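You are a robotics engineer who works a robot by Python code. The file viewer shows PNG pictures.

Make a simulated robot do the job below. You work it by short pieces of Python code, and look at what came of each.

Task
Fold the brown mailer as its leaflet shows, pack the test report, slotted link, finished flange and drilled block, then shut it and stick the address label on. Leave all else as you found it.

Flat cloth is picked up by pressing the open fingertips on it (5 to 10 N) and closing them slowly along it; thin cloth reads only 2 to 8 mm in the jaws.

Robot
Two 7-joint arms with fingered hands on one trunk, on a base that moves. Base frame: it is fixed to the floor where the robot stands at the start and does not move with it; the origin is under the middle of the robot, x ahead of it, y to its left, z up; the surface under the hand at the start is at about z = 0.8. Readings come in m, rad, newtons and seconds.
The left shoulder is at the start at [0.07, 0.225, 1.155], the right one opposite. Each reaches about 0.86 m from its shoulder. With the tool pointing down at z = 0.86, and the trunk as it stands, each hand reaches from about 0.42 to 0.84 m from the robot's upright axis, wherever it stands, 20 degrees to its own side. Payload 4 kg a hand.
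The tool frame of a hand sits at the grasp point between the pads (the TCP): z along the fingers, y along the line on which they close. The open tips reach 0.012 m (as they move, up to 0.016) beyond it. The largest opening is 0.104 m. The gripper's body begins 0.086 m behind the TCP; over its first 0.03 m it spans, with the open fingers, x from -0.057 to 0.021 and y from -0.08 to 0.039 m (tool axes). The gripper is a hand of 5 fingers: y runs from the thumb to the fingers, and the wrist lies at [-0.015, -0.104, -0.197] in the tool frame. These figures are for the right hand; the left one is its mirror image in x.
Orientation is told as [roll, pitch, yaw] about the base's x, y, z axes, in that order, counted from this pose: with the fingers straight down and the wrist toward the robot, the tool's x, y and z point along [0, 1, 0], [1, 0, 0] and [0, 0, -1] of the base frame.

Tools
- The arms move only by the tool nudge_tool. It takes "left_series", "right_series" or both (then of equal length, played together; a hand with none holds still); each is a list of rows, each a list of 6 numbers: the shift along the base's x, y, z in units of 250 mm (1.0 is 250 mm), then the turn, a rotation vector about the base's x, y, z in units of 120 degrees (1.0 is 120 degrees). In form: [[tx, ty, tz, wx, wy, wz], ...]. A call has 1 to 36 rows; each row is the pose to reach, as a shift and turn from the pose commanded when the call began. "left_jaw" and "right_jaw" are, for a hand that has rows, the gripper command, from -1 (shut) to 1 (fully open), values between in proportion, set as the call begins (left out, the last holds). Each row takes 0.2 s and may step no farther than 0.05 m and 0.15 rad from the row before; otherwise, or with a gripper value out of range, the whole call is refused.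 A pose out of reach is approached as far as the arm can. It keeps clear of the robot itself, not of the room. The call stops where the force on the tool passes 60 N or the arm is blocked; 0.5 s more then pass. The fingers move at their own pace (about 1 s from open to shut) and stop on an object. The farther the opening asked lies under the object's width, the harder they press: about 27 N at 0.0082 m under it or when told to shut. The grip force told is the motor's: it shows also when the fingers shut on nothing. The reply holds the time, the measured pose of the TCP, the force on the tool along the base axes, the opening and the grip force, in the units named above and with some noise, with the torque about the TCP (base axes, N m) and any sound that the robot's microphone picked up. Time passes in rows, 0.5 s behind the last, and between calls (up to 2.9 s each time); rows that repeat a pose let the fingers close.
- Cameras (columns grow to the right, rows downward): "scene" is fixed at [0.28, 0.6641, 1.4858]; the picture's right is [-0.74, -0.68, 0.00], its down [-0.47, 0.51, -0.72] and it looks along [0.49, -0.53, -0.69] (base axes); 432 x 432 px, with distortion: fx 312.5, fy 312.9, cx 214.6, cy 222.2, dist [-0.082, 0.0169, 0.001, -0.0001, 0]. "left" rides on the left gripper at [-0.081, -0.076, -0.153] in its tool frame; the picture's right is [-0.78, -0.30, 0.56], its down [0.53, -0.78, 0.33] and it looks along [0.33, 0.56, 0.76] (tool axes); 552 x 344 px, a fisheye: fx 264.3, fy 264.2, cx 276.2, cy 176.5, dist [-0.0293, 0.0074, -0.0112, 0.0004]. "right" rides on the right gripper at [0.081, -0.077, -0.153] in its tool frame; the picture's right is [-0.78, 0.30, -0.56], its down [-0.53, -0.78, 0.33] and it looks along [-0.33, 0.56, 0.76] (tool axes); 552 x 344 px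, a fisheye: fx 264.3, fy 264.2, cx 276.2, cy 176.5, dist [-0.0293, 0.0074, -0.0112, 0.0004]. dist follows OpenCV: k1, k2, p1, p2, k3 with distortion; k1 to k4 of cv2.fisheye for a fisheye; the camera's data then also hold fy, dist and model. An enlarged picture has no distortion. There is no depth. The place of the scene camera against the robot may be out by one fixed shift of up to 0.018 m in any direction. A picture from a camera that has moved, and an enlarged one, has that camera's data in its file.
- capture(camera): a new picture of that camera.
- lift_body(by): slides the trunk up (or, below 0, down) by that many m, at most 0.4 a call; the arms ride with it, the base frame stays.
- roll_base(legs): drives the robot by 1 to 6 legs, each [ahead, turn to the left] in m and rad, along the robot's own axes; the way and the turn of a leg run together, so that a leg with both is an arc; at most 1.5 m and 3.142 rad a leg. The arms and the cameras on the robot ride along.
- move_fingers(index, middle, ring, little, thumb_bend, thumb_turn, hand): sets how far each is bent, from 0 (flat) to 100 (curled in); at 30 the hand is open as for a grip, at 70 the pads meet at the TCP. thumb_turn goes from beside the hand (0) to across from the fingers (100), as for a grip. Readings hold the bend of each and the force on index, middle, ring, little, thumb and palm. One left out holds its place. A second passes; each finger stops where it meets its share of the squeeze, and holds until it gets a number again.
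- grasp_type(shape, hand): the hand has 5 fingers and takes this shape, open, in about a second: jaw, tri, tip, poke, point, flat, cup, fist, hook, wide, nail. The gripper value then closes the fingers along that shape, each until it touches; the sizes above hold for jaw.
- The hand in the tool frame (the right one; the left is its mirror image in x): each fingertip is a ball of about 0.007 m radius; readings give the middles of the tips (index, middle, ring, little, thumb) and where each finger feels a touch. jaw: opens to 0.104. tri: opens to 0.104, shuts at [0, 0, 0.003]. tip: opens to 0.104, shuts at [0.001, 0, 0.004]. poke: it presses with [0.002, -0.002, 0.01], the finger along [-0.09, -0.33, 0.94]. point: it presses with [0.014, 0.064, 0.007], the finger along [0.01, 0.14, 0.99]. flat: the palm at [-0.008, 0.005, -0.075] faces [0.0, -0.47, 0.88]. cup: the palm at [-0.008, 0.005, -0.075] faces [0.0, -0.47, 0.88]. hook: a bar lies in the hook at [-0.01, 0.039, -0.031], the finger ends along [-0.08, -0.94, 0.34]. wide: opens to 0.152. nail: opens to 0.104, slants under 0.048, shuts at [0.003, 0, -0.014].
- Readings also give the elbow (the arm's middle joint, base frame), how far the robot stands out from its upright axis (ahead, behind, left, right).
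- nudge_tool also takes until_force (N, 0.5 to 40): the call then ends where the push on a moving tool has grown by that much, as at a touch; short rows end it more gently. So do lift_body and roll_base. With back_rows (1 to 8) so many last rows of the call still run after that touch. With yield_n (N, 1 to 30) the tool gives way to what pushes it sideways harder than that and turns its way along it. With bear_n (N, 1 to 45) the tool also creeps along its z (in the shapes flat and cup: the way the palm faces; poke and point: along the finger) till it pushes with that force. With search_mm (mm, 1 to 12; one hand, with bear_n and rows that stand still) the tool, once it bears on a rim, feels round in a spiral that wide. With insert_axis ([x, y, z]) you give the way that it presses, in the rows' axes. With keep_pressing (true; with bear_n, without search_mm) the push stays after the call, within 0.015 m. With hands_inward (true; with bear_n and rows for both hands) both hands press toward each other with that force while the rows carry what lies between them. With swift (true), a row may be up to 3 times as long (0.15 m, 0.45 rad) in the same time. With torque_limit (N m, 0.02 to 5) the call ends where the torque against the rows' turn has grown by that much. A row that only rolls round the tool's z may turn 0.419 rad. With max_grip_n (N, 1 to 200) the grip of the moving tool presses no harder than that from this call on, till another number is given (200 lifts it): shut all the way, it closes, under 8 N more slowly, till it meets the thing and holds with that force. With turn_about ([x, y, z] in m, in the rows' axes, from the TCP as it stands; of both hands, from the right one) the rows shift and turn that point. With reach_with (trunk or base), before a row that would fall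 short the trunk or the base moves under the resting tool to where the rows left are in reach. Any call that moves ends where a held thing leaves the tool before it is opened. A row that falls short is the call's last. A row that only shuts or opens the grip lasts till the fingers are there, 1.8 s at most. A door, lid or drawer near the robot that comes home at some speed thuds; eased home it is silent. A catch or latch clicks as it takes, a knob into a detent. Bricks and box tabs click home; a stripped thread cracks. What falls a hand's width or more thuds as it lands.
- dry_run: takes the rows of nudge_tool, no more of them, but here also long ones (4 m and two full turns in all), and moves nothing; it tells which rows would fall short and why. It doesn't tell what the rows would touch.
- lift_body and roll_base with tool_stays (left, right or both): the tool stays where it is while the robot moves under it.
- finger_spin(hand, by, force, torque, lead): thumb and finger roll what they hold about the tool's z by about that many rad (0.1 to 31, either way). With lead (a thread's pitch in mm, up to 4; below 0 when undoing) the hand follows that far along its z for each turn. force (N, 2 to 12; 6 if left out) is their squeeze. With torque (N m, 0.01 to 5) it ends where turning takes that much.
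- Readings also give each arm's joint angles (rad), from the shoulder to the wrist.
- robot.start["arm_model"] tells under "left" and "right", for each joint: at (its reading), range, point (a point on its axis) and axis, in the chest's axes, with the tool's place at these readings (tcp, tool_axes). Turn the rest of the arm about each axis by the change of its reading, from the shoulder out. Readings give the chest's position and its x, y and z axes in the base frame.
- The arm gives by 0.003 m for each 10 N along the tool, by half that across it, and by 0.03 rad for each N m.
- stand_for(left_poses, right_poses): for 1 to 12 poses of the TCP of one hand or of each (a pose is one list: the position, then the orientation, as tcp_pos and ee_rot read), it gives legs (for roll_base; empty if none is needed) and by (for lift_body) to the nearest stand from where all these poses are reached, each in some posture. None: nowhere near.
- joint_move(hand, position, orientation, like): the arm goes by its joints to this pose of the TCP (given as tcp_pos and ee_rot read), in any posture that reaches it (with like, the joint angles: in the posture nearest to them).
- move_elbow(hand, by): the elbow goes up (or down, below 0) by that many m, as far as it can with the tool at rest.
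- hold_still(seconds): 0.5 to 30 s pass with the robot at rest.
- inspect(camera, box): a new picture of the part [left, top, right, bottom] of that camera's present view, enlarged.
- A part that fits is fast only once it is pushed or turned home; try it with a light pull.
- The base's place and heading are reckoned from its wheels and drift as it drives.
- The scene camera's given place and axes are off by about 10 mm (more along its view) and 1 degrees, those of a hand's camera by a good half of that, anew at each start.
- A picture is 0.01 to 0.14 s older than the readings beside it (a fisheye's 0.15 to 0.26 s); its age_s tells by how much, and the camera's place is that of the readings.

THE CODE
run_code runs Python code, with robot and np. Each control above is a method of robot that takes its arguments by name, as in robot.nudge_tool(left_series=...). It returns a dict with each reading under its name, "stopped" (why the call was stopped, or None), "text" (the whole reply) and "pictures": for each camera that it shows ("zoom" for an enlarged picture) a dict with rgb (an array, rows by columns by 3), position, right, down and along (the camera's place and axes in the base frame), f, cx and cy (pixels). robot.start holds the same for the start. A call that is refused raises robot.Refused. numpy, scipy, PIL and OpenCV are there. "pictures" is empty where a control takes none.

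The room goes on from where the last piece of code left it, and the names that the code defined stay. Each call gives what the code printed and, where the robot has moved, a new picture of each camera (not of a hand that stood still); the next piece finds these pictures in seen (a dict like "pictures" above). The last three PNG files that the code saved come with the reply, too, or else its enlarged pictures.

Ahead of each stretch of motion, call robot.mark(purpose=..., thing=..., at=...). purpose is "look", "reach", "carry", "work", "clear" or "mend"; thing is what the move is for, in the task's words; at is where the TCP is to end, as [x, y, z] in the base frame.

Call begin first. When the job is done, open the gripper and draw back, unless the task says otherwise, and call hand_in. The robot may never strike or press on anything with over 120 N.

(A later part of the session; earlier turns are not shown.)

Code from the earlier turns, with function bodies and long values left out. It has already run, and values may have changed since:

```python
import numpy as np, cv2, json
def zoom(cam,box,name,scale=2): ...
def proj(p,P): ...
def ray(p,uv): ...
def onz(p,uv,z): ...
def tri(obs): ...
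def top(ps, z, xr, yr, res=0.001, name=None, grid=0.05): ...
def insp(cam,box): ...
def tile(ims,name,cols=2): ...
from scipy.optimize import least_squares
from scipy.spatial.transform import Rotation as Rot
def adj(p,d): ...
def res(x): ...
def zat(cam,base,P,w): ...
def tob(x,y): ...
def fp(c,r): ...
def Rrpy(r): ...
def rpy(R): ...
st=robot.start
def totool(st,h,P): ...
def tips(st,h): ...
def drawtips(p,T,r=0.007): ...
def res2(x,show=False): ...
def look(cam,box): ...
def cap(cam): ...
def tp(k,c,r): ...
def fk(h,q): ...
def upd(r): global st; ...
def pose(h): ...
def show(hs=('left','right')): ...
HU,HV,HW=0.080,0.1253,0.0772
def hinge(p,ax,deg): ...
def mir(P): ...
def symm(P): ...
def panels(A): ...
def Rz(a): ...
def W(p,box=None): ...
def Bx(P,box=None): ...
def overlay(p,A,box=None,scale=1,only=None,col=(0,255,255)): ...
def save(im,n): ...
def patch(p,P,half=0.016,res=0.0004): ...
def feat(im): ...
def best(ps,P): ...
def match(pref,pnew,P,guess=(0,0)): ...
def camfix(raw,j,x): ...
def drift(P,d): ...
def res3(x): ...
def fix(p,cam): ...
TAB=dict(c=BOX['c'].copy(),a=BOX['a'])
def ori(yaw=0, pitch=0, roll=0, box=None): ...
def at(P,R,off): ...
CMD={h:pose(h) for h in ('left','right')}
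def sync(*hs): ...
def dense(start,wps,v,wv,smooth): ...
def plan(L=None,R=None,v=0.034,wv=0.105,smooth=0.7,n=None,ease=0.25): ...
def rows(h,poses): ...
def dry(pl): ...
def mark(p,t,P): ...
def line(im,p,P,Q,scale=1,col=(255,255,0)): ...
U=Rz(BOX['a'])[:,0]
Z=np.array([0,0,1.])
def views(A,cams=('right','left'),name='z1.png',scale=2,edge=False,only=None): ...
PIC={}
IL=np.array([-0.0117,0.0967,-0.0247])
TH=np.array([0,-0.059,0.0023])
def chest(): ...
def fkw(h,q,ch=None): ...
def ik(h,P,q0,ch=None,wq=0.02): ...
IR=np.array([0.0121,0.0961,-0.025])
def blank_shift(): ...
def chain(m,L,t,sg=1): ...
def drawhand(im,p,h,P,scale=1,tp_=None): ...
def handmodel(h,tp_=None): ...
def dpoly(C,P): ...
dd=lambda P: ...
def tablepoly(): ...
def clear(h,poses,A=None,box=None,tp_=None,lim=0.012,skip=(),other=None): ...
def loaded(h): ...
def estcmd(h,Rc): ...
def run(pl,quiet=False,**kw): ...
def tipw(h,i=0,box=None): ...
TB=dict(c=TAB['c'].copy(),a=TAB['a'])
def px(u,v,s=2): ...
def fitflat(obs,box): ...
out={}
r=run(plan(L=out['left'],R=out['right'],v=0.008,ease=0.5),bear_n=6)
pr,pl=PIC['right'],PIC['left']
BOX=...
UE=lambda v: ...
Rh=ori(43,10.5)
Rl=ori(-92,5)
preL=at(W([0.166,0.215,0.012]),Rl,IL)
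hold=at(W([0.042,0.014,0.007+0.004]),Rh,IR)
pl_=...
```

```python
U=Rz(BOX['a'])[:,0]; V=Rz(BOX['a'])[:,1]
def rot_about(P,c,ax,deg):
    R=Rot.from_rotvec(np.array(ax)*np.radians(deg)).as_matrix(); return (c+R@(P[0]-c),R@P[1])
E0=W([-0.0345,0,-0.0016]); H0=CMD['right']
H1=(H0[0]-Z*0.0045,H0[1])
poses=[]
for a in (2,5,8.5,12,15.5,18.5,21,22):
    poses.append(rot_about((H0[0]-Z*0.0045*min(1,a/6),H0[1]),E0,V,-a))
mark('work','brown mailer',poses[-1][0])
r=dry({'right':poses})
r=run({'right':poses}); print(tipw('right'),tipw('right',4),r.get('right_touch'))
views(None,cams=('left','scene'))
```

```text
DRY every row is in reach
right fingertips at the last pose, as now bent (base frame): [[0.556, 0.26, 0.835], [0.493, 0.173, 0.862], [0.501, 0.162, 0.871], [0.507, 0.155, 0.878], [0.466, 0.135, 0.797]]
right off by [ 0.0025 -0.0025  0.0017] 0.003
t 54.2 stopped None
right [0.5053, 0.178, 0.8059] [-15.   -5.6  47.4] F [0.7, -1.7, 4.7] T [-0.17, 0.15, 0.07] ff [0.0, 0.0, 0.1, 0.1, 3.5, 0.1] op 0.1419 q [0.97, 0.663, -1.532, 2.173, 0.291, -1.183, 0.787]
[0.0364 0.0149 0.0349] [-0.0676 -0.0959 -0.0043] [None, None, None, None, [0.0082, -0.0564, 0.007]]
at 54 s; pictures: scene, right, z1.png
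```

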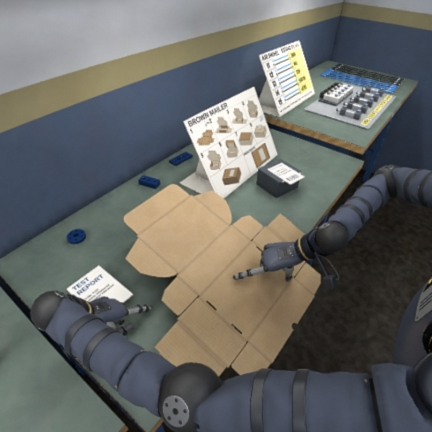

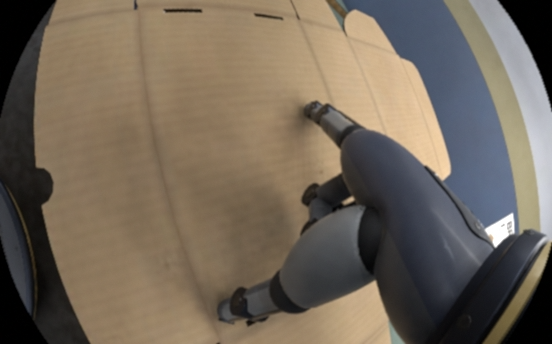

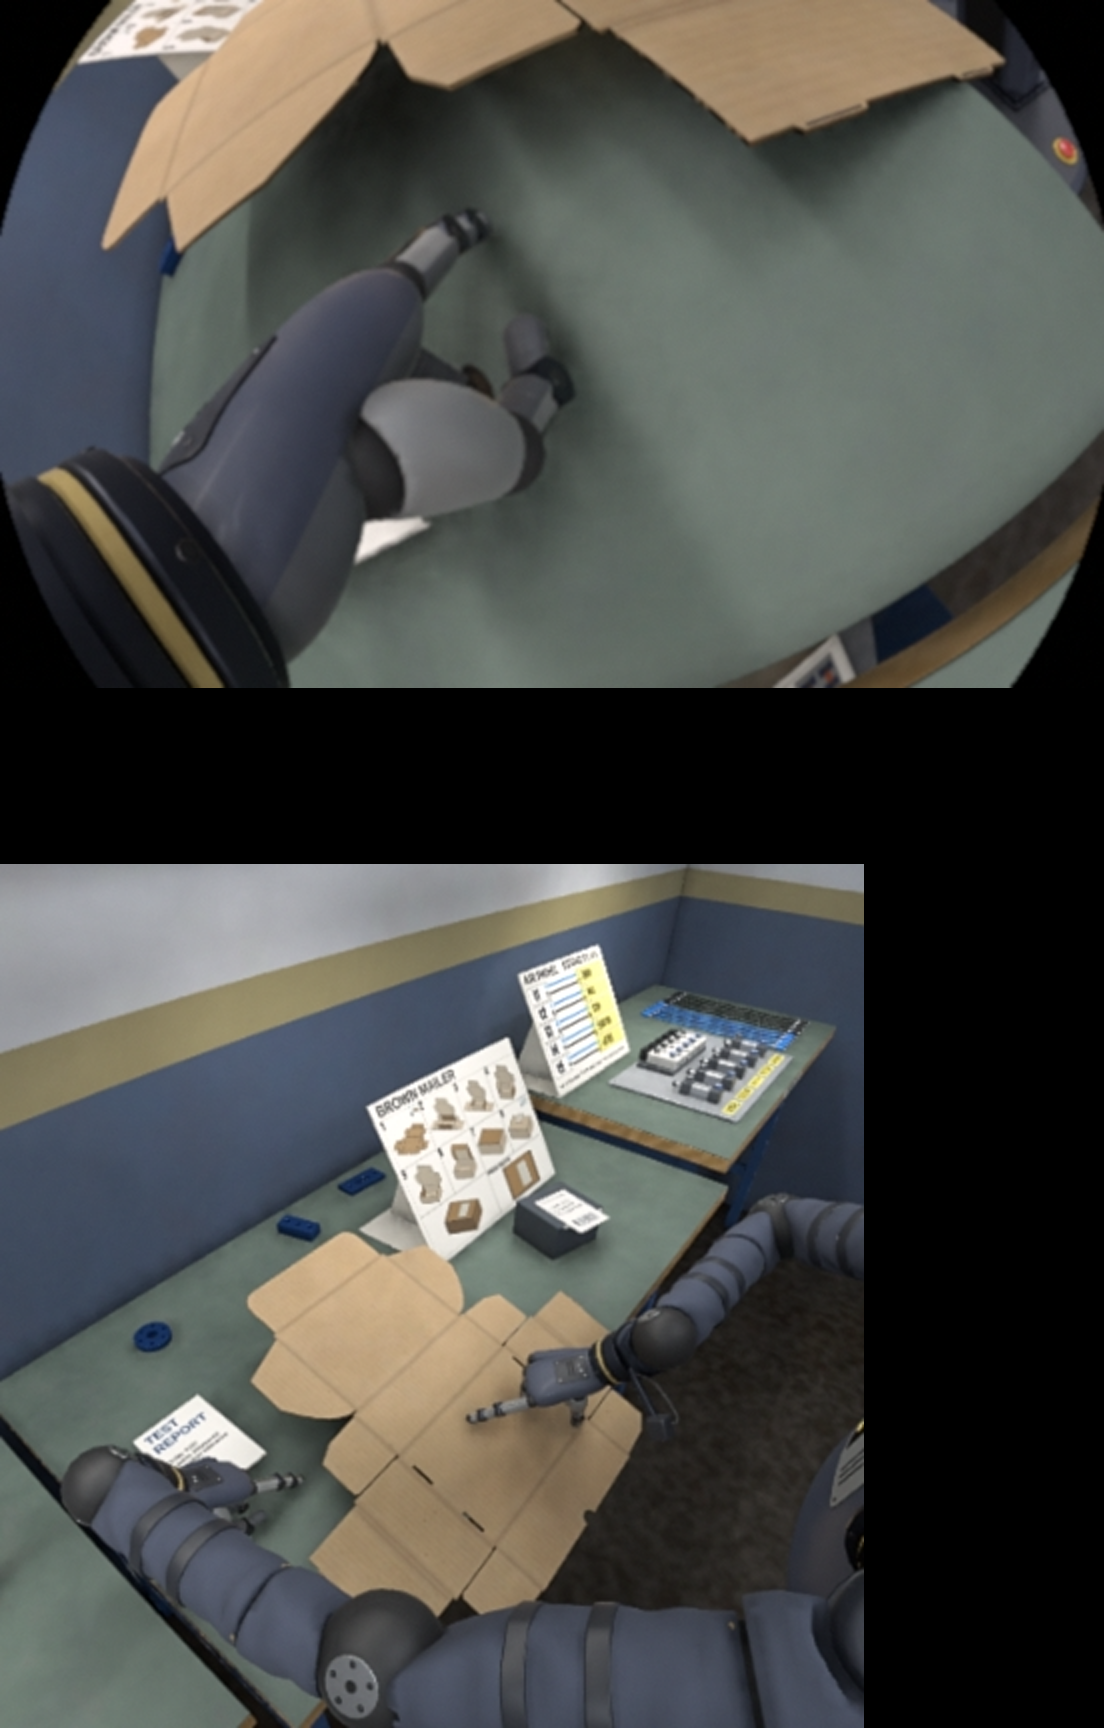

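```python
def LT(u,v,w,yaw=-93,pitch=5,roll=0): return at(W([u,v,w]),ori(yaw,pitch,roll),IL)
def RT_(u,v,w,yaw=93,pitch=5,roll=0): return at(W([u,v,w]),ori(yaw,pitch,roll),IR)
ins=plan(L=[LT(0.163,0.15,0.010,-92,3),LT(0.160,0.100,0.012,-92,1)],v=0.024)
print(clear('left',ins['left']))
mark('reach','back wall of the mailer',ins['left'][-1][0])
run(ins); print(tipw('left'))
Hf=RT_(0.042,0.014,-0.001,43,15)
down=plan(L=[LT(0.146,0.100,0.036,-93,-6)],R=[rot_about(H1,E0,V,-11),Hf],n=8,smooth=1.2)
mark('work','back wall of the mailer',down['left'][-1][0])
r=run(down); print(tipw('left'),tipw('right'),tipw('right',4),r.get('left_touch'),r.get('right_touch'))
views({'b':40},cams=('right','scene'))
```

```text
{'report': (np.float64(9.4), 'little1', 2), 'table': (np.float64(3.6), 'index3', 0)}
t 55.7 stopped None
left [0.6754, 0.4534, 0.7901] [  0.    1.1 -86.5] F [0.3, 0.7, -0.9] T [-0.03, 0.02, 0.0] ff [0.0, 0.1, 0.1, 0.0, 0.0, 0.0] op 0.0515 q [0.953, 0.396, -0.574, 0.813, 1.304, -1.538, -1.45]
[0.1588 0.1    0.0119]
left off by [ 0.0041  0.003  -0.0048] 0.039
right off by [0.0033 0.0001 0.0048] 0.168
NOTE ['stopped in row 7 (right hand): the held thing left the tool; the commanded pose is now the measured one']
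t 57.6 stopped stopped in row 7 (right hand): the held thing left the tool; the commanded pose is now the measured one
left [0.6681, 0.4517, 0.7981] [ -0.3  -4.1 -86.6] F [1.4, 1.4, -0.2] T [-0.09, 0.11, 0.11] ff [1.9, 0.6, 0.0, 0.0, 0.1, 1.0] op 0.0526 q [0.922, 0.419, -0.52, 0.845, 1.372, -1.564, -1.464]
right [0.5067, 0.1775, 0.8061] [-3.8  6.1 47.9] F [-1.5, -0.5, 2.4] T [0.16, -0.15, 0.1] ff [2.1, 0.0, 0.0, 0.0, 0.1, 0.0] op 0.1546 q [1.084, 0.635, -1.489, 2.037, 0.756, -1.154, 0.651]
[0.1493 0.1    0.0307] [0.0526 0.0195 0.0293] [-0.0617 -0.1034  0.0095] [[-0.0204, 0.0581, -0.0617], [0.0128, 0.0405, -0.0833], None, None, None] [[0.0096, 0.1059, -0.0322], None, None, None, None]
at 58 s; pictures: scene, right, left, z1.png
```

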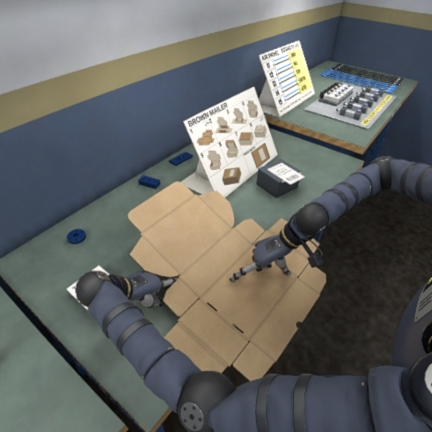

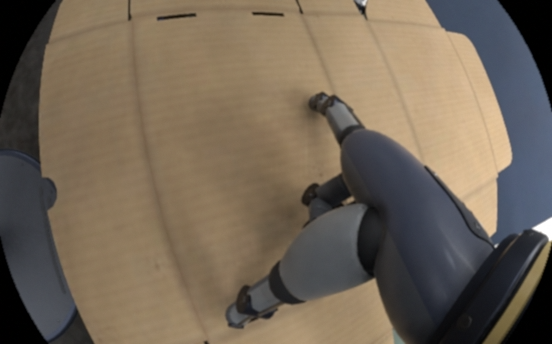

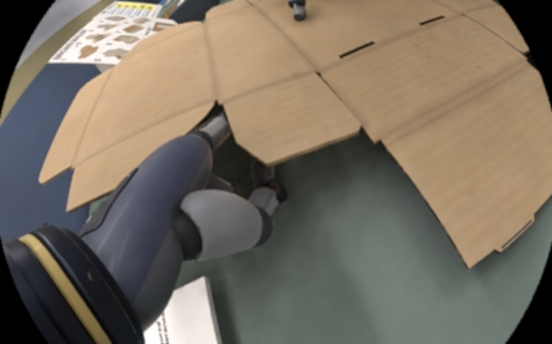

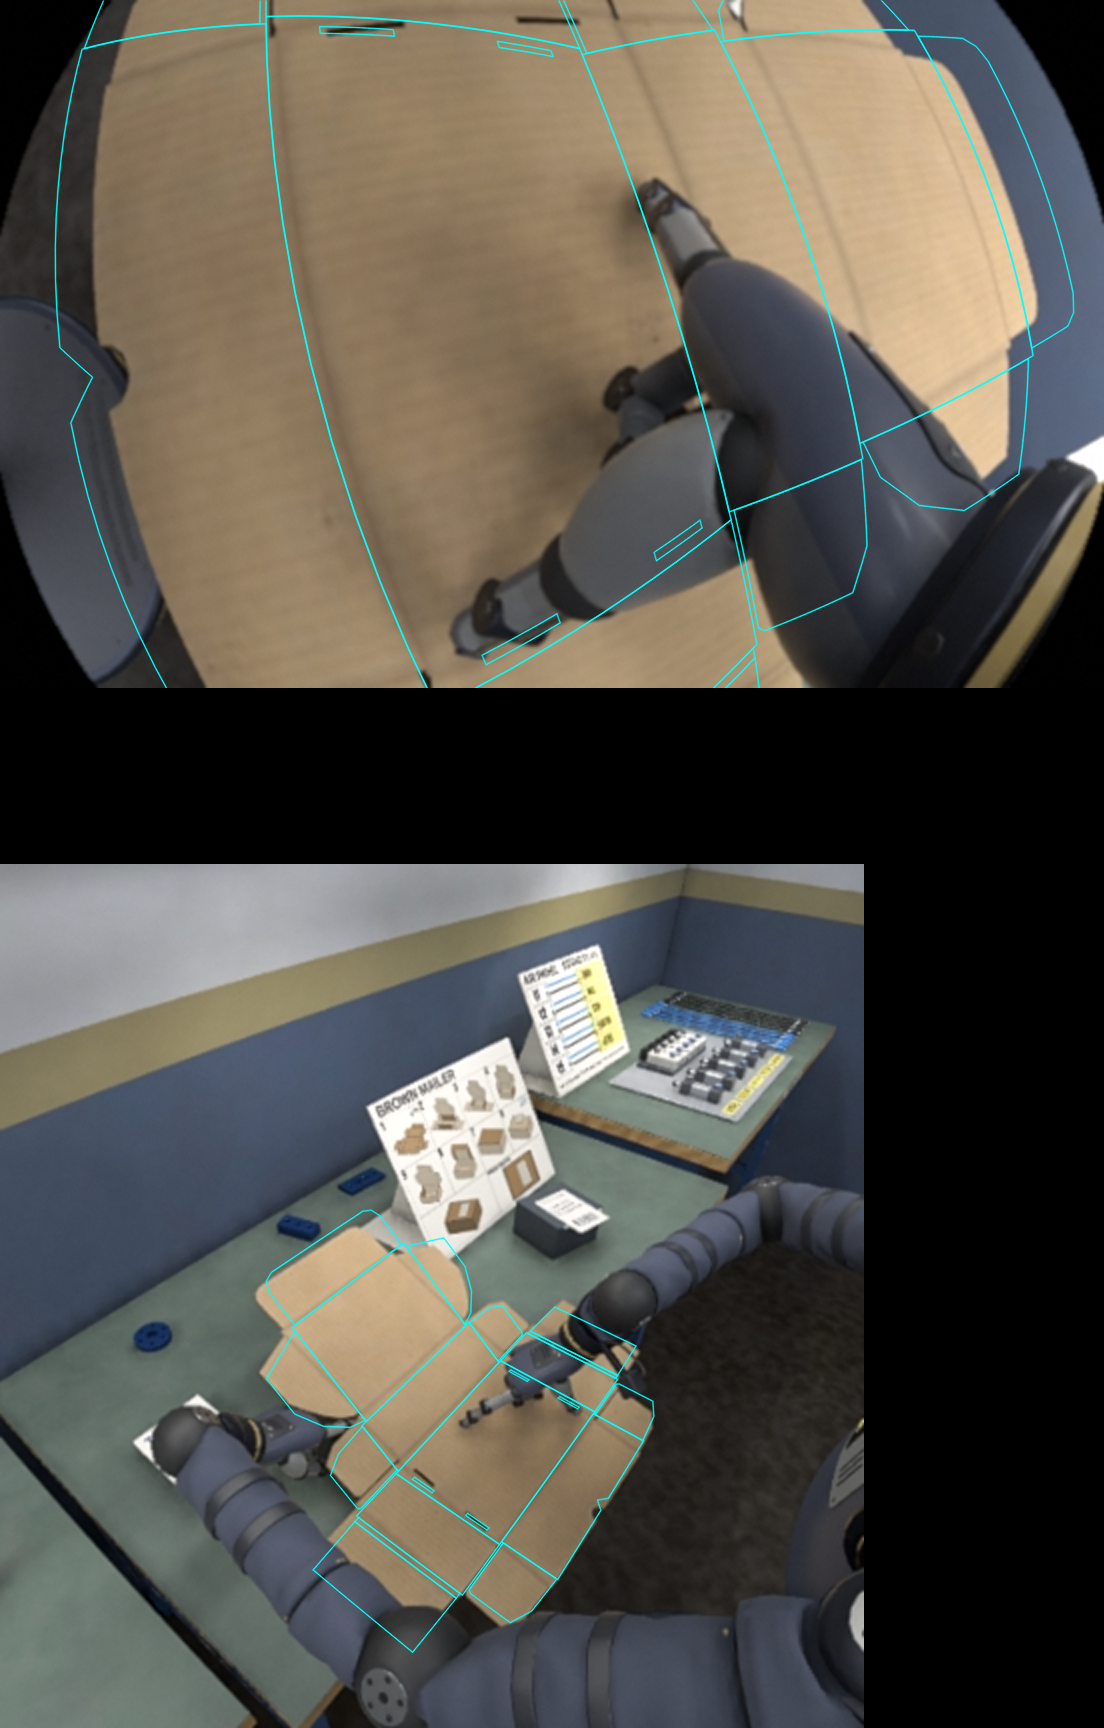

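```python
print(st['right_fingertips'],st['right_bend'],st['left_fingertips'])
def frames(A):
    g=lambda k:A.get(k,0); T={'base':np.eye(4)}
    T['f']=hinge([-HU,0,0],[0,1,0],g('f')); T['b']=hinge([HU,0,0],[0,-1,0],g('b'))
    T['lid']=T['b']@hinge([.157,0,0],[0,-1,0],g('lid')); T['tuck']=T['lid']@hinge([.3115,0,0],[0,-1,0],g('tuck'))
    for n,sg in (('L',1),('R',-1)):
        T['be'+n]=T['b']@hinge([0,sg*.121,0],[sg,0,0],g('be'+n)); T['fe'+n]=T['f']@hinge([0,sg*.121,0],[sg,0,0],g('fe'+n))
        T['o'+n]=hinge([0,sg*HV,0],[sg,0,0],g('o'+n)); T['s'+n]=T['o'+n]@hinge([0,sg*.202,0],[sg,0,0],g('i'+n)/2); T['i'+n]=T['s'+n]@hinge([0,sg*.209,0],[sg,0,0],g('i'+n)/2)
        T['d'+n]=T['lid']@hinge([0,sg*.1125,0],[sg,0,0],g('d'+n))
    return T
def pt(A,k,u,v,w=0): return (frames(A)[k]@[u,v,w,1])[:3]
def RB(box): return Rz(box['a'])@Rot.from_euler('xy',[box.get('rx',0),box.get('ry',0)]).as_matrix()
def W(p,box=None):
    box=box or BOX; return np.asarray(p,float)@RB(box).T+box['c']
def Bx(P,box=None):
    box=box or BOX; return (np.asarray(P,float)-box['c'])@RB(box)
def fit(obs,A,free,box=None,mode='flat',quiet=False):
    box=box or BOX; nb={'none':0,'flat':3,'full':6}[mode]
    def un(x):
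        b=dict(box); b['c']=np.array(box['c'],float)
        if nb>=3: b['c'][:2]+=x[:2]; b['a']=box['a']+x[2]
        if nb==6: b['c'][2]+=x[3]; b['rx']=box.get('rx',0)+x[4]; b['ry']=box.get('ry',0)+x[5]
        a=dict(A); a.update({k:A.get(k,0)+np.degrees(x[nb+i]) for i,k in enumerate(free)}); return b,a
    def f(x):
        b,a=un(x); r=[]
        for p,uv,k,u,v in obs:
            d=ray(p,uv); e=W(pt(a,k,u,v),b)-p['position']; r.append(e-d*(e@d))
        return np.r_[np.concatenate(r)*1000,x*0.5]
    s=least_squares(f,np.zeros(nb+len(free)),loss='soft_l1',f_scale=2); b,a=un(s.x)
    print('res mm',np.linalg.norm(f(s.x)[:3*len(obs)].reshape(-1,3),axis=1).round(1))
    print({k:round(float(v),1) for k,v in a.items()},'shift',Bx(b['c'],box).round(4),'turn',round(np.degrees(b['a']-box['a']),1),np.degrees([b.get('rx',0),b.get('ry',0)]).round(1))
    return b,a
pS=look('scene',[115,170,335,390]); pL=cap('left'); pR=cap('right')
def big(p,s): return cv2.resize(p['rgb'],None,fx=s,fy=s,interpolation=cv2.INTER_CUBIC)
save(big(pS,2),'z1.png'); tile([big(pL,2),big(pR,2)],'z2.png',1)
```

```text
[[0.0096, 0.1051, -0.0369], [-0.0099, -0.0065, -0.058], [-0.025, -0.0083, -0.063], [-0.0358, -0.0085, -0.067], [-0.0009, -0.0591, 0.0014]] [0.0, 100.0, 100.0, 100.0, 29.0, 97.0] [[-0.0146, 0.0982, -0.0272], [0.0095, -0.0072, -0.0582], [0.0255, -0.0107, -0.0618], [0.0363, -0.01, -0.0661], [-0.0178, 0.0299, -0.0256]]
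at 58 s; pictures: z1.png, z2.png
```

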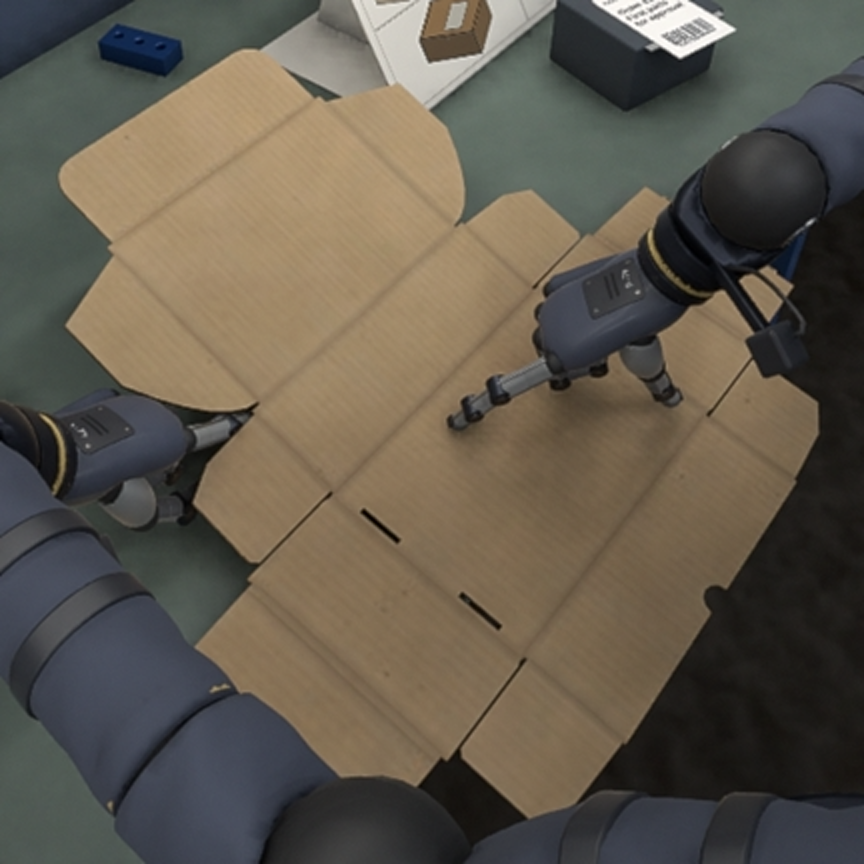

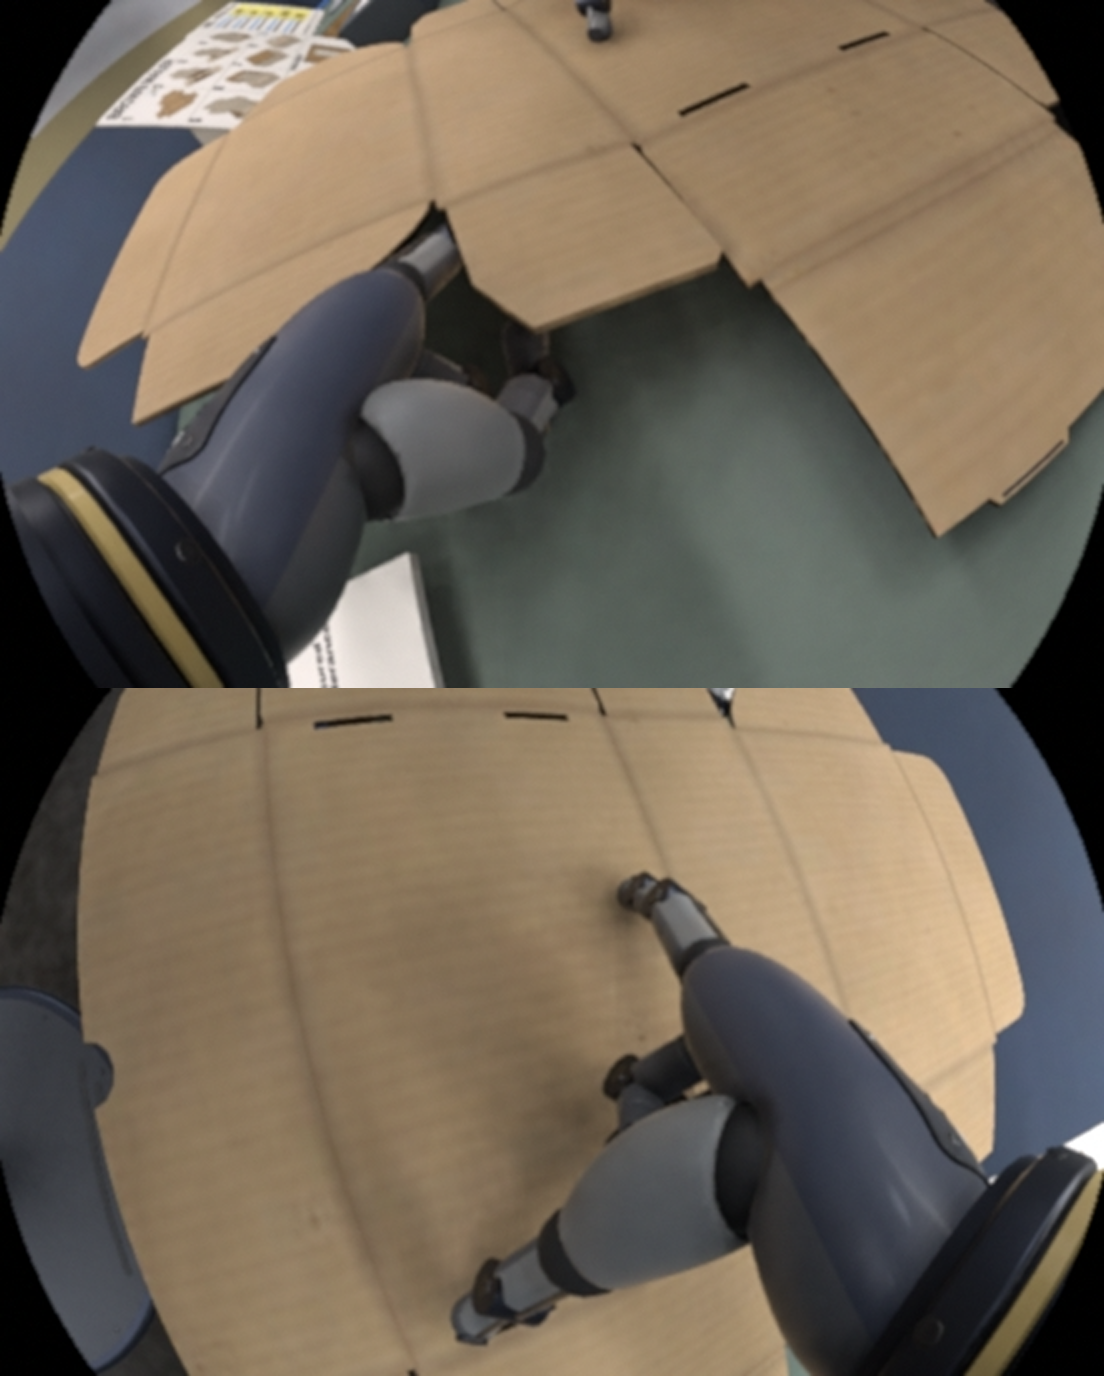

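```python
o=[(pS,px(380,526),'base',.042,.117),(pS,px(481,611),'base',-.042,.117),(pS,px(710,414),'base',-.08,-.121),(pS,px(524,660),'base',-.08,.121),(pS,px(331,494),'base',.08,.121),
(pS,px(110,244),'lid',.3115,.1125),(pS,px(318,97),'lid',.3115,-.1125),(pS,px(66,326),'dL',.2806,.1813),(pS,px(399,85),'dR',.2806,-.1813),(pS,px(195,507),'beL',.1395,.195),(pS,px(531,191),'beR',.1395,-.195),(pS,px(259,403),'b',.157,.1125),(pS,px(626,742),'f',-.157,.121),(pS,px(796,481),'f',-.157,-.121),
(pL,px(714,99),'base',.042,.117),(pL,px(864,41),'base',-.042,.117),(pL,px(636,146),'base',.08,.121),(pL,px(434,202),'b',.157,.1125),(pL,px(143,332),'lid',.3115,.1125),(pL,px(134,421),'dL',.2806,.1813),(pL,px(535,328),'beL',.1395,.195),
(pR,px(353,34),'base',-.042,.117),(pR,px(536,28),'base',.042,.117),(pR,px(411,684),'base',-.08,-.121),(pR,px(997,346),'lid',.3115,-.1125),(pR,px(890,60),'lid',.3115,.1125),(pR,px(95,90),'f',-.157,.121)]
BT,AT=fit(o,{},['b','lid','dL','beL','f'],mode='full')
print(Bx(tips(st,'right'),BT).round(4)); print(Bx(tips(st,'left'),BT).round(4))
```

```text
res mm [1.2 1.  4.3 2.2 2.  1.2 3.6 1.1 4.4 2.7 2.8 2.3 1.6 2.6 1.6 0.9 0.6 2.5
 2.8 0.8 1.1 1.3 0.9 1.5 9.5 1.4 3.7]
{'b': 12.5, 'lid': 1.3, 'dL': 11.9, 'beL': 3.2, 'f': -2.0} shift [-0.0036  0.0002  0.0068] turn -0.8 [  0.7 -11.3]
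[[ 0.0592  0.0202  0.0108]
 [ 0.0008 -0.067   0.0584]
 [ 0.0112 -0.0784  0.0627]
 [ 0.0194 -0.0858  0.0659]
 [-0.055  -0.1042  0.015 ]]
[[ 0.1532  0.1019 -0.0076]
 [ 0.1835  0.209   0.0088]
 [ 0.1999  0.2124  0.0088]
 [ 0.2114  0.2118  0.0109]
 [ 0.15    0.1699 -0.0143]]
at 58 s; pictures: none, as the robot has not moved
```

```python
BOX=dict(c=W([-0.003,0,0]),a=BOX['a']-0.008)
sync()
tp0=Bx(tips(st,'right'))[0]; print(tp0)
Hf=RT_(0.056,0.020,0.000,12,27)
pl_=plan(R=[Hf],n=9)
r=dry(pl_)
mark('work','back wall of the mailer',Hf[0])
r=run(pl_); show(['left']); print(tipw('left'),tipw('right'),st['right_fingertips'][0],r.get('left_touch'),r.get('right_touch'))
views({'b':40},cams=('right','scene'))
```

```text
[0.05541941 0.01992682 0.02925532]
DRY every row is in reach
right fingertips at the last pose, as now bent (base frame): [[0.571, 0.27, 0.801], [0.504, 0.224, 0.877], [0.509, 0.209, 0.882], [0.514, 0.199, 0.886], [0.431, 0.211, 0.849]]
right off by [0.0035 0.0014 0.0047] 0.025
t 60.4 stopped None
right [0.4852, 0.2278, 0.8277] [ 0.2 25.6 17.1] F [2.1, -1.3, 10.0] T [0.34, -0.94, -0.21] ff [10.3, 0.0, 0.0, 0.0, 0.0, 0.1] op 0.1421 q [1.114, 0.328, -1.382, 1.813, 0.976, -1.616, 1.147]
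t 60.4 stopped None
left [0.6667, 0.4522, 0.7961] [ -0.2  -3.6 -87.1] F [-2.7, 2.1, 0.0] T [0.15, -0.09, -0.25] ff [7.0, 0.1, 0.1, 0.1, 1.1, 0.0] op 0.0438 q [0.918, 0.421, -0.525, 0.853, 1.365, -1.564, -1.466]
[0.1565 0.1109 0.0166] [0.0604 0.0172 0.0058] [0.0078, 0.0962, -0.0236] [[-0.0037, 0.0858, -0.0235], None, None, None, [-0.0248, 0.0347, -0.0272]] [[0.0083, 0.0976, -0.0201], None, None, None, None]
at 60 s; pictures: scene, right, left, z1.png
```

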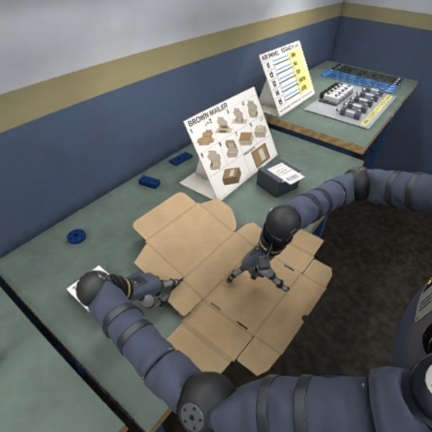

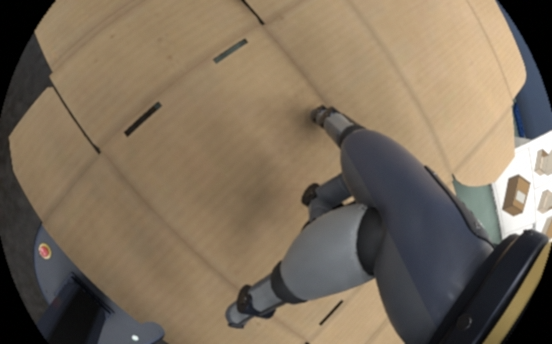

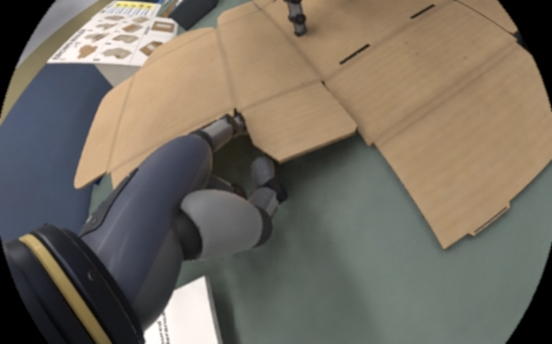

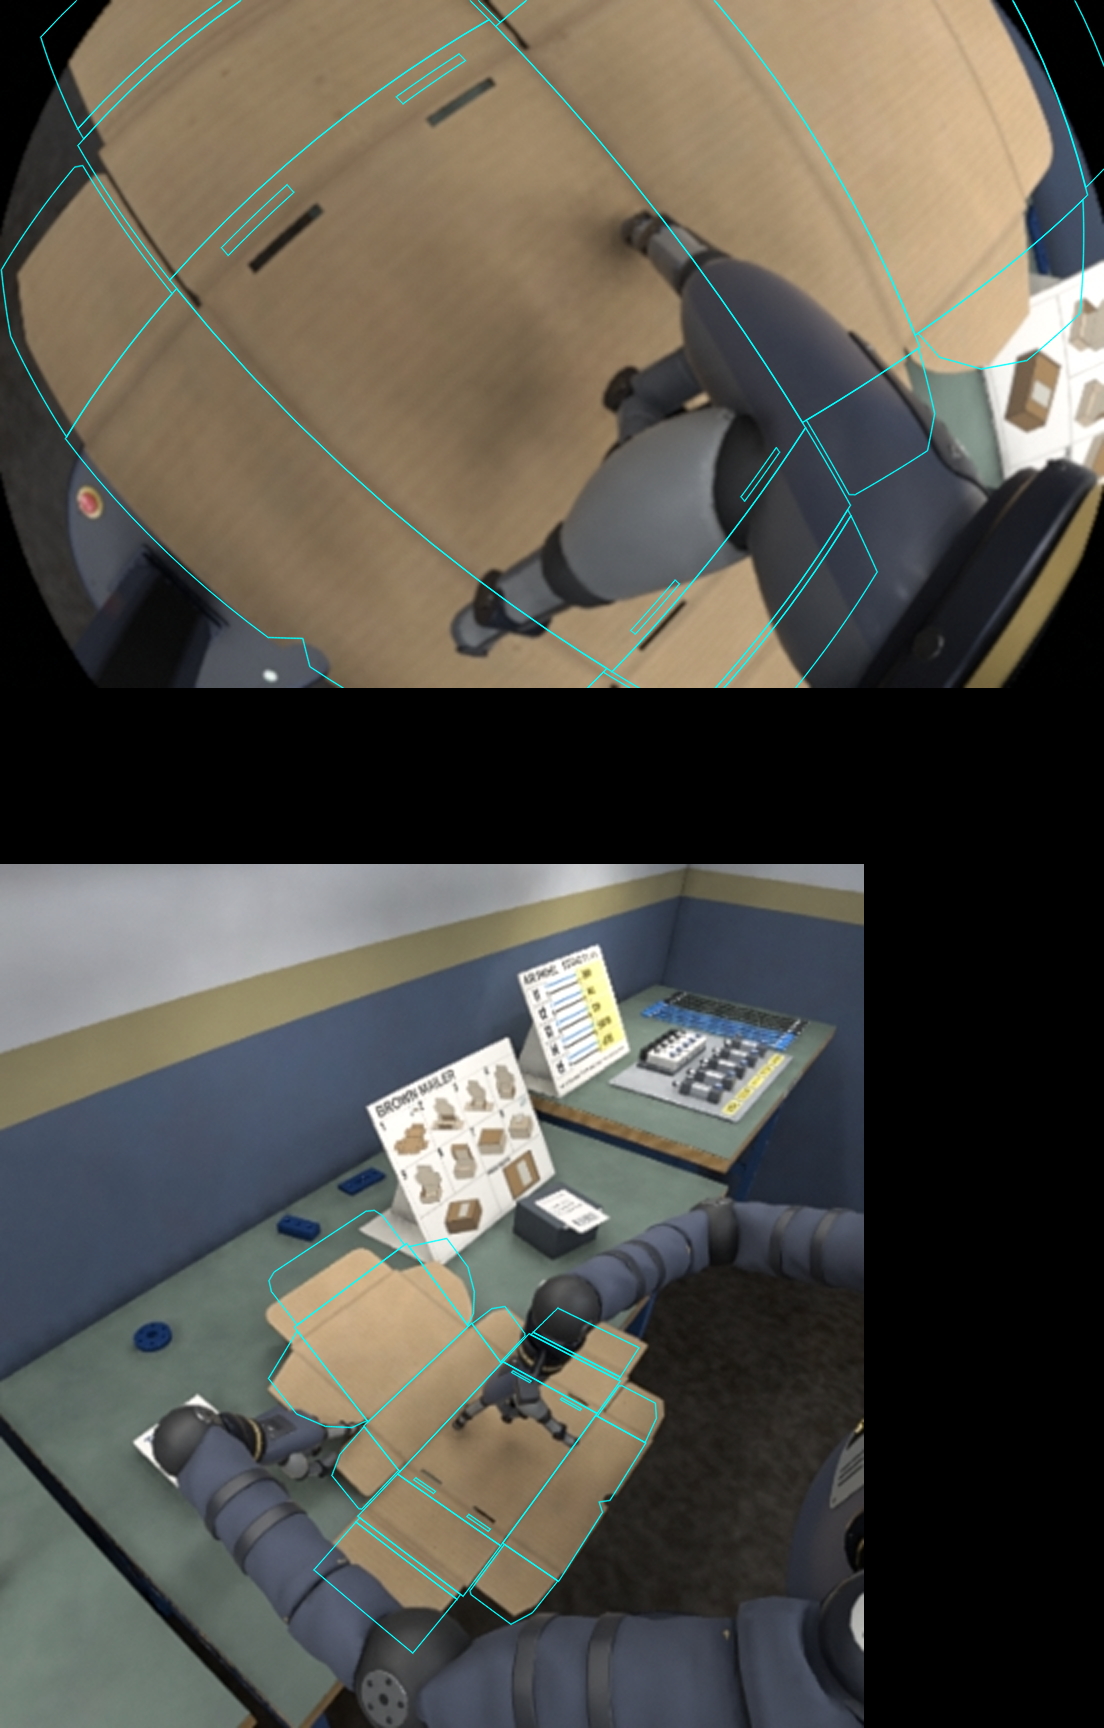

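```python
pS=look('scene',[115,170,335,390]); pL=cap('left'); pR=cap('right')
save(big(pS,2),'z1.png'); tile([big(pL,2),big(pR,2)],'z2.png',1)
tile([look('scene',[140,255,210,325])['rgb'],look('left',[190,80,300,190])['rgb']],'z3.png',2)
print(st['left_fingertips'],st['left_bend'])
```

```text
[[-0.0077, 0.0881, -0.0166], [0.0095, -0.0072, -0.0582], [0.0255, -0.0107, -0.0618], [0.0363, -0.01, -0.0661], [-0.0178, 0.0299, -0.0256]] [9.0, 100.0, 100.0, 100.0, 98.0, 87.0]
at 60 s; pictures: z1.png, z2.png, z3.png
```

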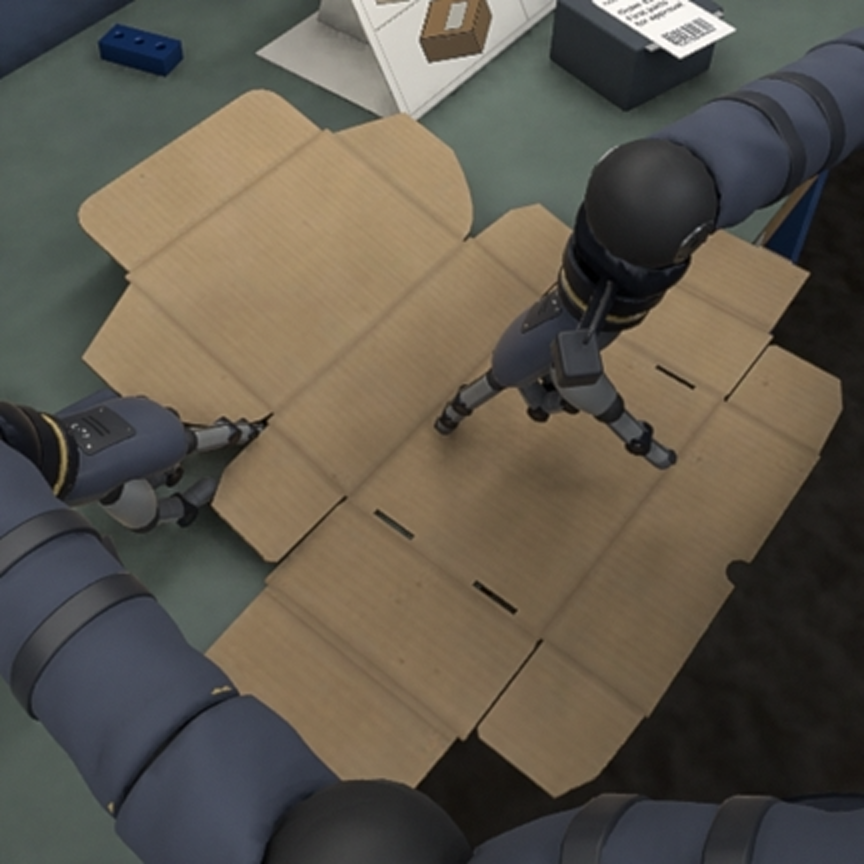

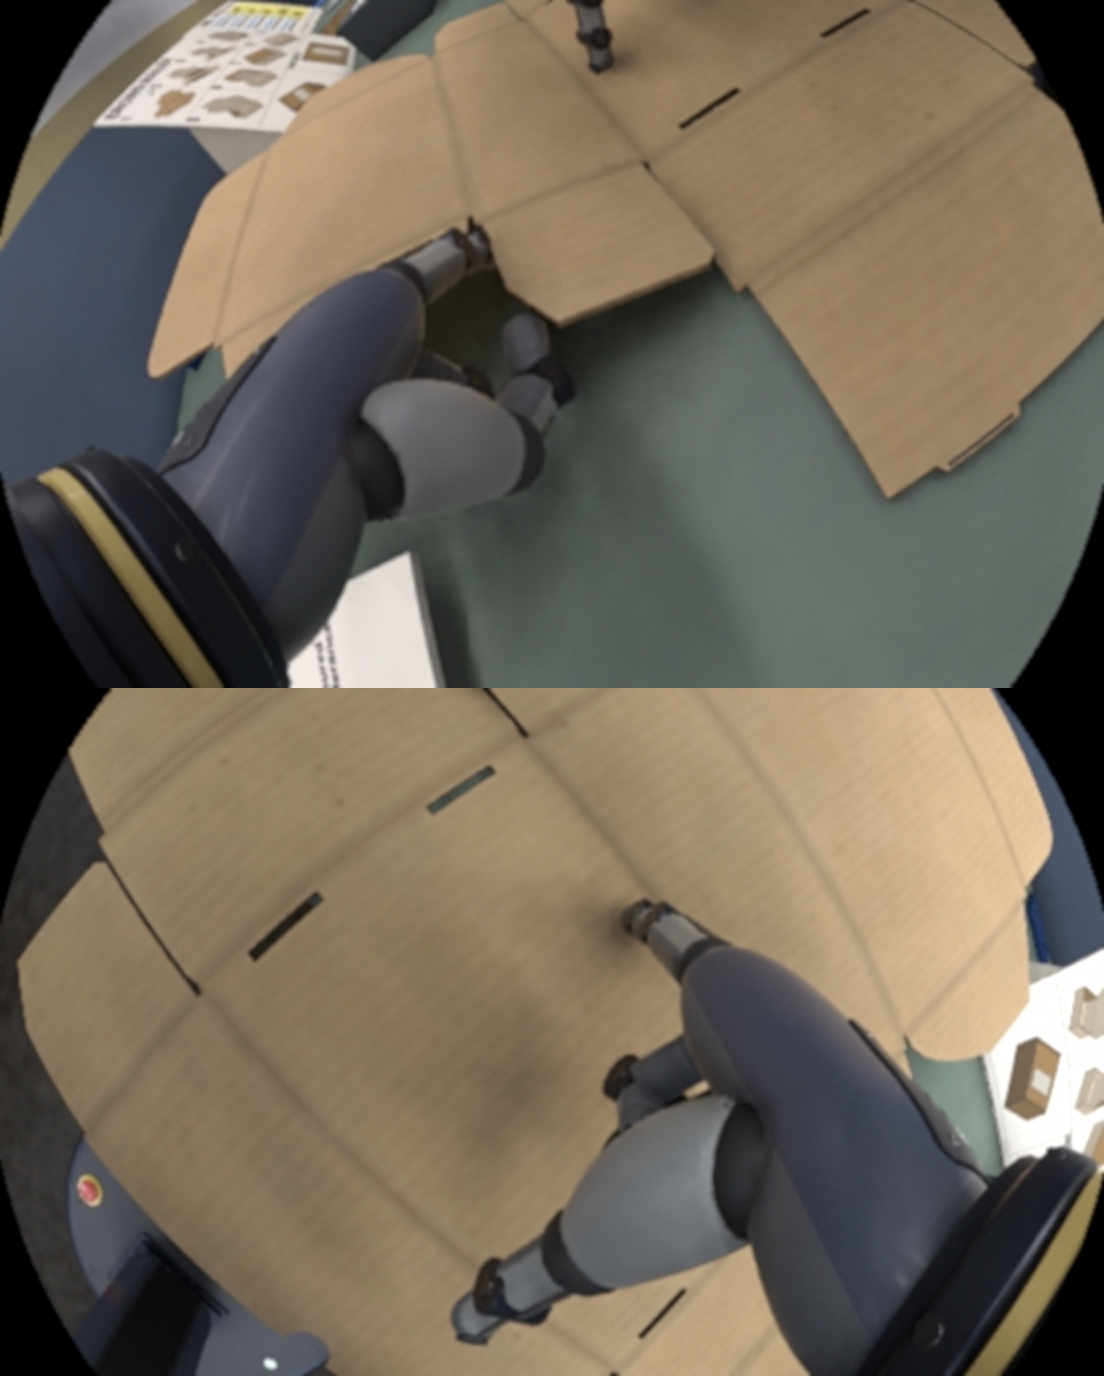

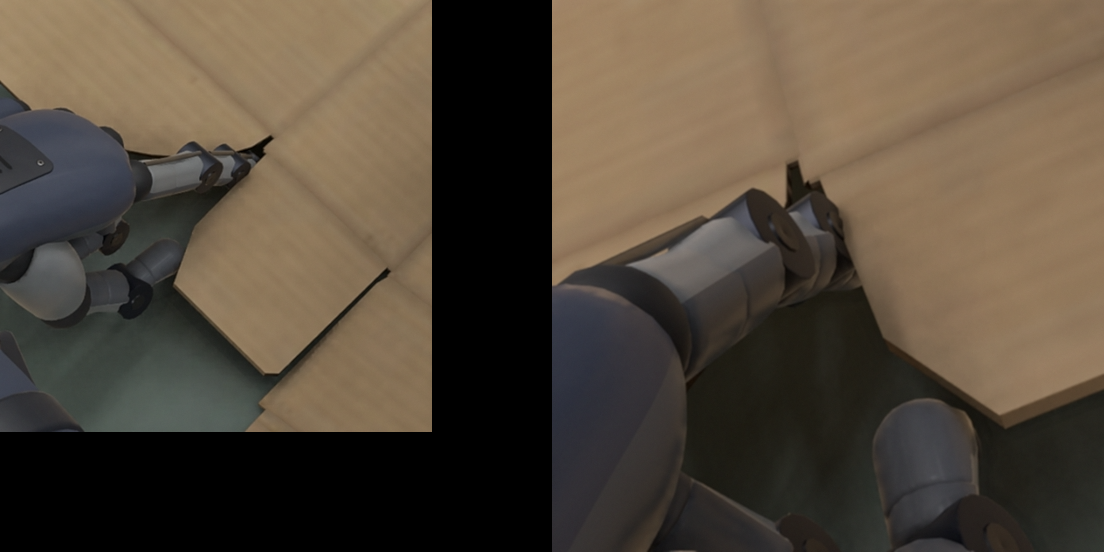

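```python
o=[(pS,px(393,524),'base',.042,.117),(pS,px(495,598),'base',-.042,.117),(pS,px(675,377),'base',-.042,-.117),(pS,px(725,399),'base',-.08,-.121),(pS,px(541,641),'base',-.08,.121),(pS,px(346,497),'base',.08,.121),
(pS,px(127,274),'lid',.3115,.1125),(pS,px(327,129),'lid',.3115,-.1125),(pS,px(83,357),'dL',.2806,.1813),(pS,px(408,113),'dR',.2806,-.1813),(pS,px(212,504),'beL',.1395,.195),(pS,px(541,204),'beR',.1395,-.195),(pS,px(272,413),'b',.157,.1125),(pS,px(647,717),'f',-.157,.121),(pS,px(820,457),'f',-.157,-.121),
(pL,px(710,108),'base',.042,.117),(pL,px(845,23),'base',-.042,.117),(pL,px(645,163),'base',.08,.121),(pL,px(471,216),'b',.157,.1125),(pL,px(214,345),'lid',.3115,.1125),(pL,px(556,323),'beL',.1395,.195),
(pR,px(286,239),'base',-.042,.117),(pR,px(461,102),'base',.042,.117),(pR,px(662,625),'base',-.042,-.117),(pR,px(198,306),'base',-.08,.121),(pR,px(526,48),'base',.08,.121)]
BOX,AT=fit(o,{'b':20},['b','lid','dL','beL'],mode='flat')
U=Rz(BOX['a'])[:,0]; V=Rz(BOX['a'])[:,1]
print(tipw('left'),tipw('right'),'nominal',Bx(CMD['left'][0]+CMD['left'][1]@IL), 'edge',UE(0))
```

```text
res mm [ 0.9  0.2  0.9  2.   1.4  1.2  0.4  2.7  0.1  3.3  2.1  2.8  4.3  0.4
  0.5  4.4  3.5  3.3  2.2 14.6  2.1  3.6  2.5  1.8  2.4  3.2]
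{'b': 21.4, 'lid': -6.9, 'dL': -0.6, 'beL': 8.1} shift [-0.0034 -0.0137  0.    ] turn -1.5 [0. 0.]
[0.1566 0.1287 0.0166] [0.063  0.0325 0.0058] nominal [0.15474578 0.12020833 0.02806728] edge -0.02833276612584658
at 60 s; pictures: none, as the robot has not moved
```

```python
import re
def runc(pl,**kw):
    # go on with the remaining rows when only the 'held thing left' guard ended the call
    for _ in range(4):
        r=run(pl,quiet=True,**kw); s_=r['stopped']
        if s_ and 'held thing left' in s_:
            k=int(re.search(r'row (\d+)',s_).group(1)); pl={h:p[max(k-2,0):] for h,p in pl.items()}
            kw={a:b for a,b in kw.items() if not a.endswith('_jaw')}
            continue
        break
    show(); return r
r=run({'right':[CMD['right']]*2},bear_n=11,keep_pressing=True,quiet=True)
def arcB(psi,r_,v,yaw=-93,pitch=-6): return LT(HU+r_*np.cos(np.radians(psi)),v,r_*np.sin(np.radians(psi)),yaw,pitch)
wp=[arcB(30,.078,.112),arcB(42,.073,.102),arcB(55,.069,.094),arcB(68,.067,.090)]
mark('work','back wall of the mailer',wp[-1][0])
r=runc(plan(L=wp,v=0.010,smooth=0.5))
print(tipw('left'),st['left_fingertips'][0],r.get('left_touch'),tipw('right'))
views({'b':70},cams=('right','scene'))
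```

```text
right off by [0.0035 0.001  0.0054] 0.048
NOTE ['stopped in row 2 (left hand): the held thing left the tool; the commanded pose is now the measured one']
t 63.4 stopped None
left [0.6244, 0.4188, 0.8278] [  0.2  -5.3 -90. ] F [1.8, 2.7, 1.3] T [-0.04, 0.07, -0.04] ff [0.0, 0.1, 0.1, 0.1, 3.2, 0.0] op 0.0521 q [0.796, 0.482, -0.487, 1.201, 1.412, -1.616, -1.286]
right [0.4864, 0.2255, 0.8276] [-0.1 25.2 15.6] F [-1.0, -1.5, 1.5] T [0.05, -0.17, -0.08] ff [2.2, 0.1, 0.0, 0.1, 0.0, 0.1] op 0.1467 q [1.114, 0.333, -1.382, 1.82, 0.965, -1.623, 1.171]
[0.1028 0.0926 0.0602] [-0.0125, 0.0956, -0.0254] [None, None, None, None, [-0.0227, 0.034, -0.0208]] [0.066  0.0415 0.0092]
at 63 s; pictures: scene, right, left, z1.png
```

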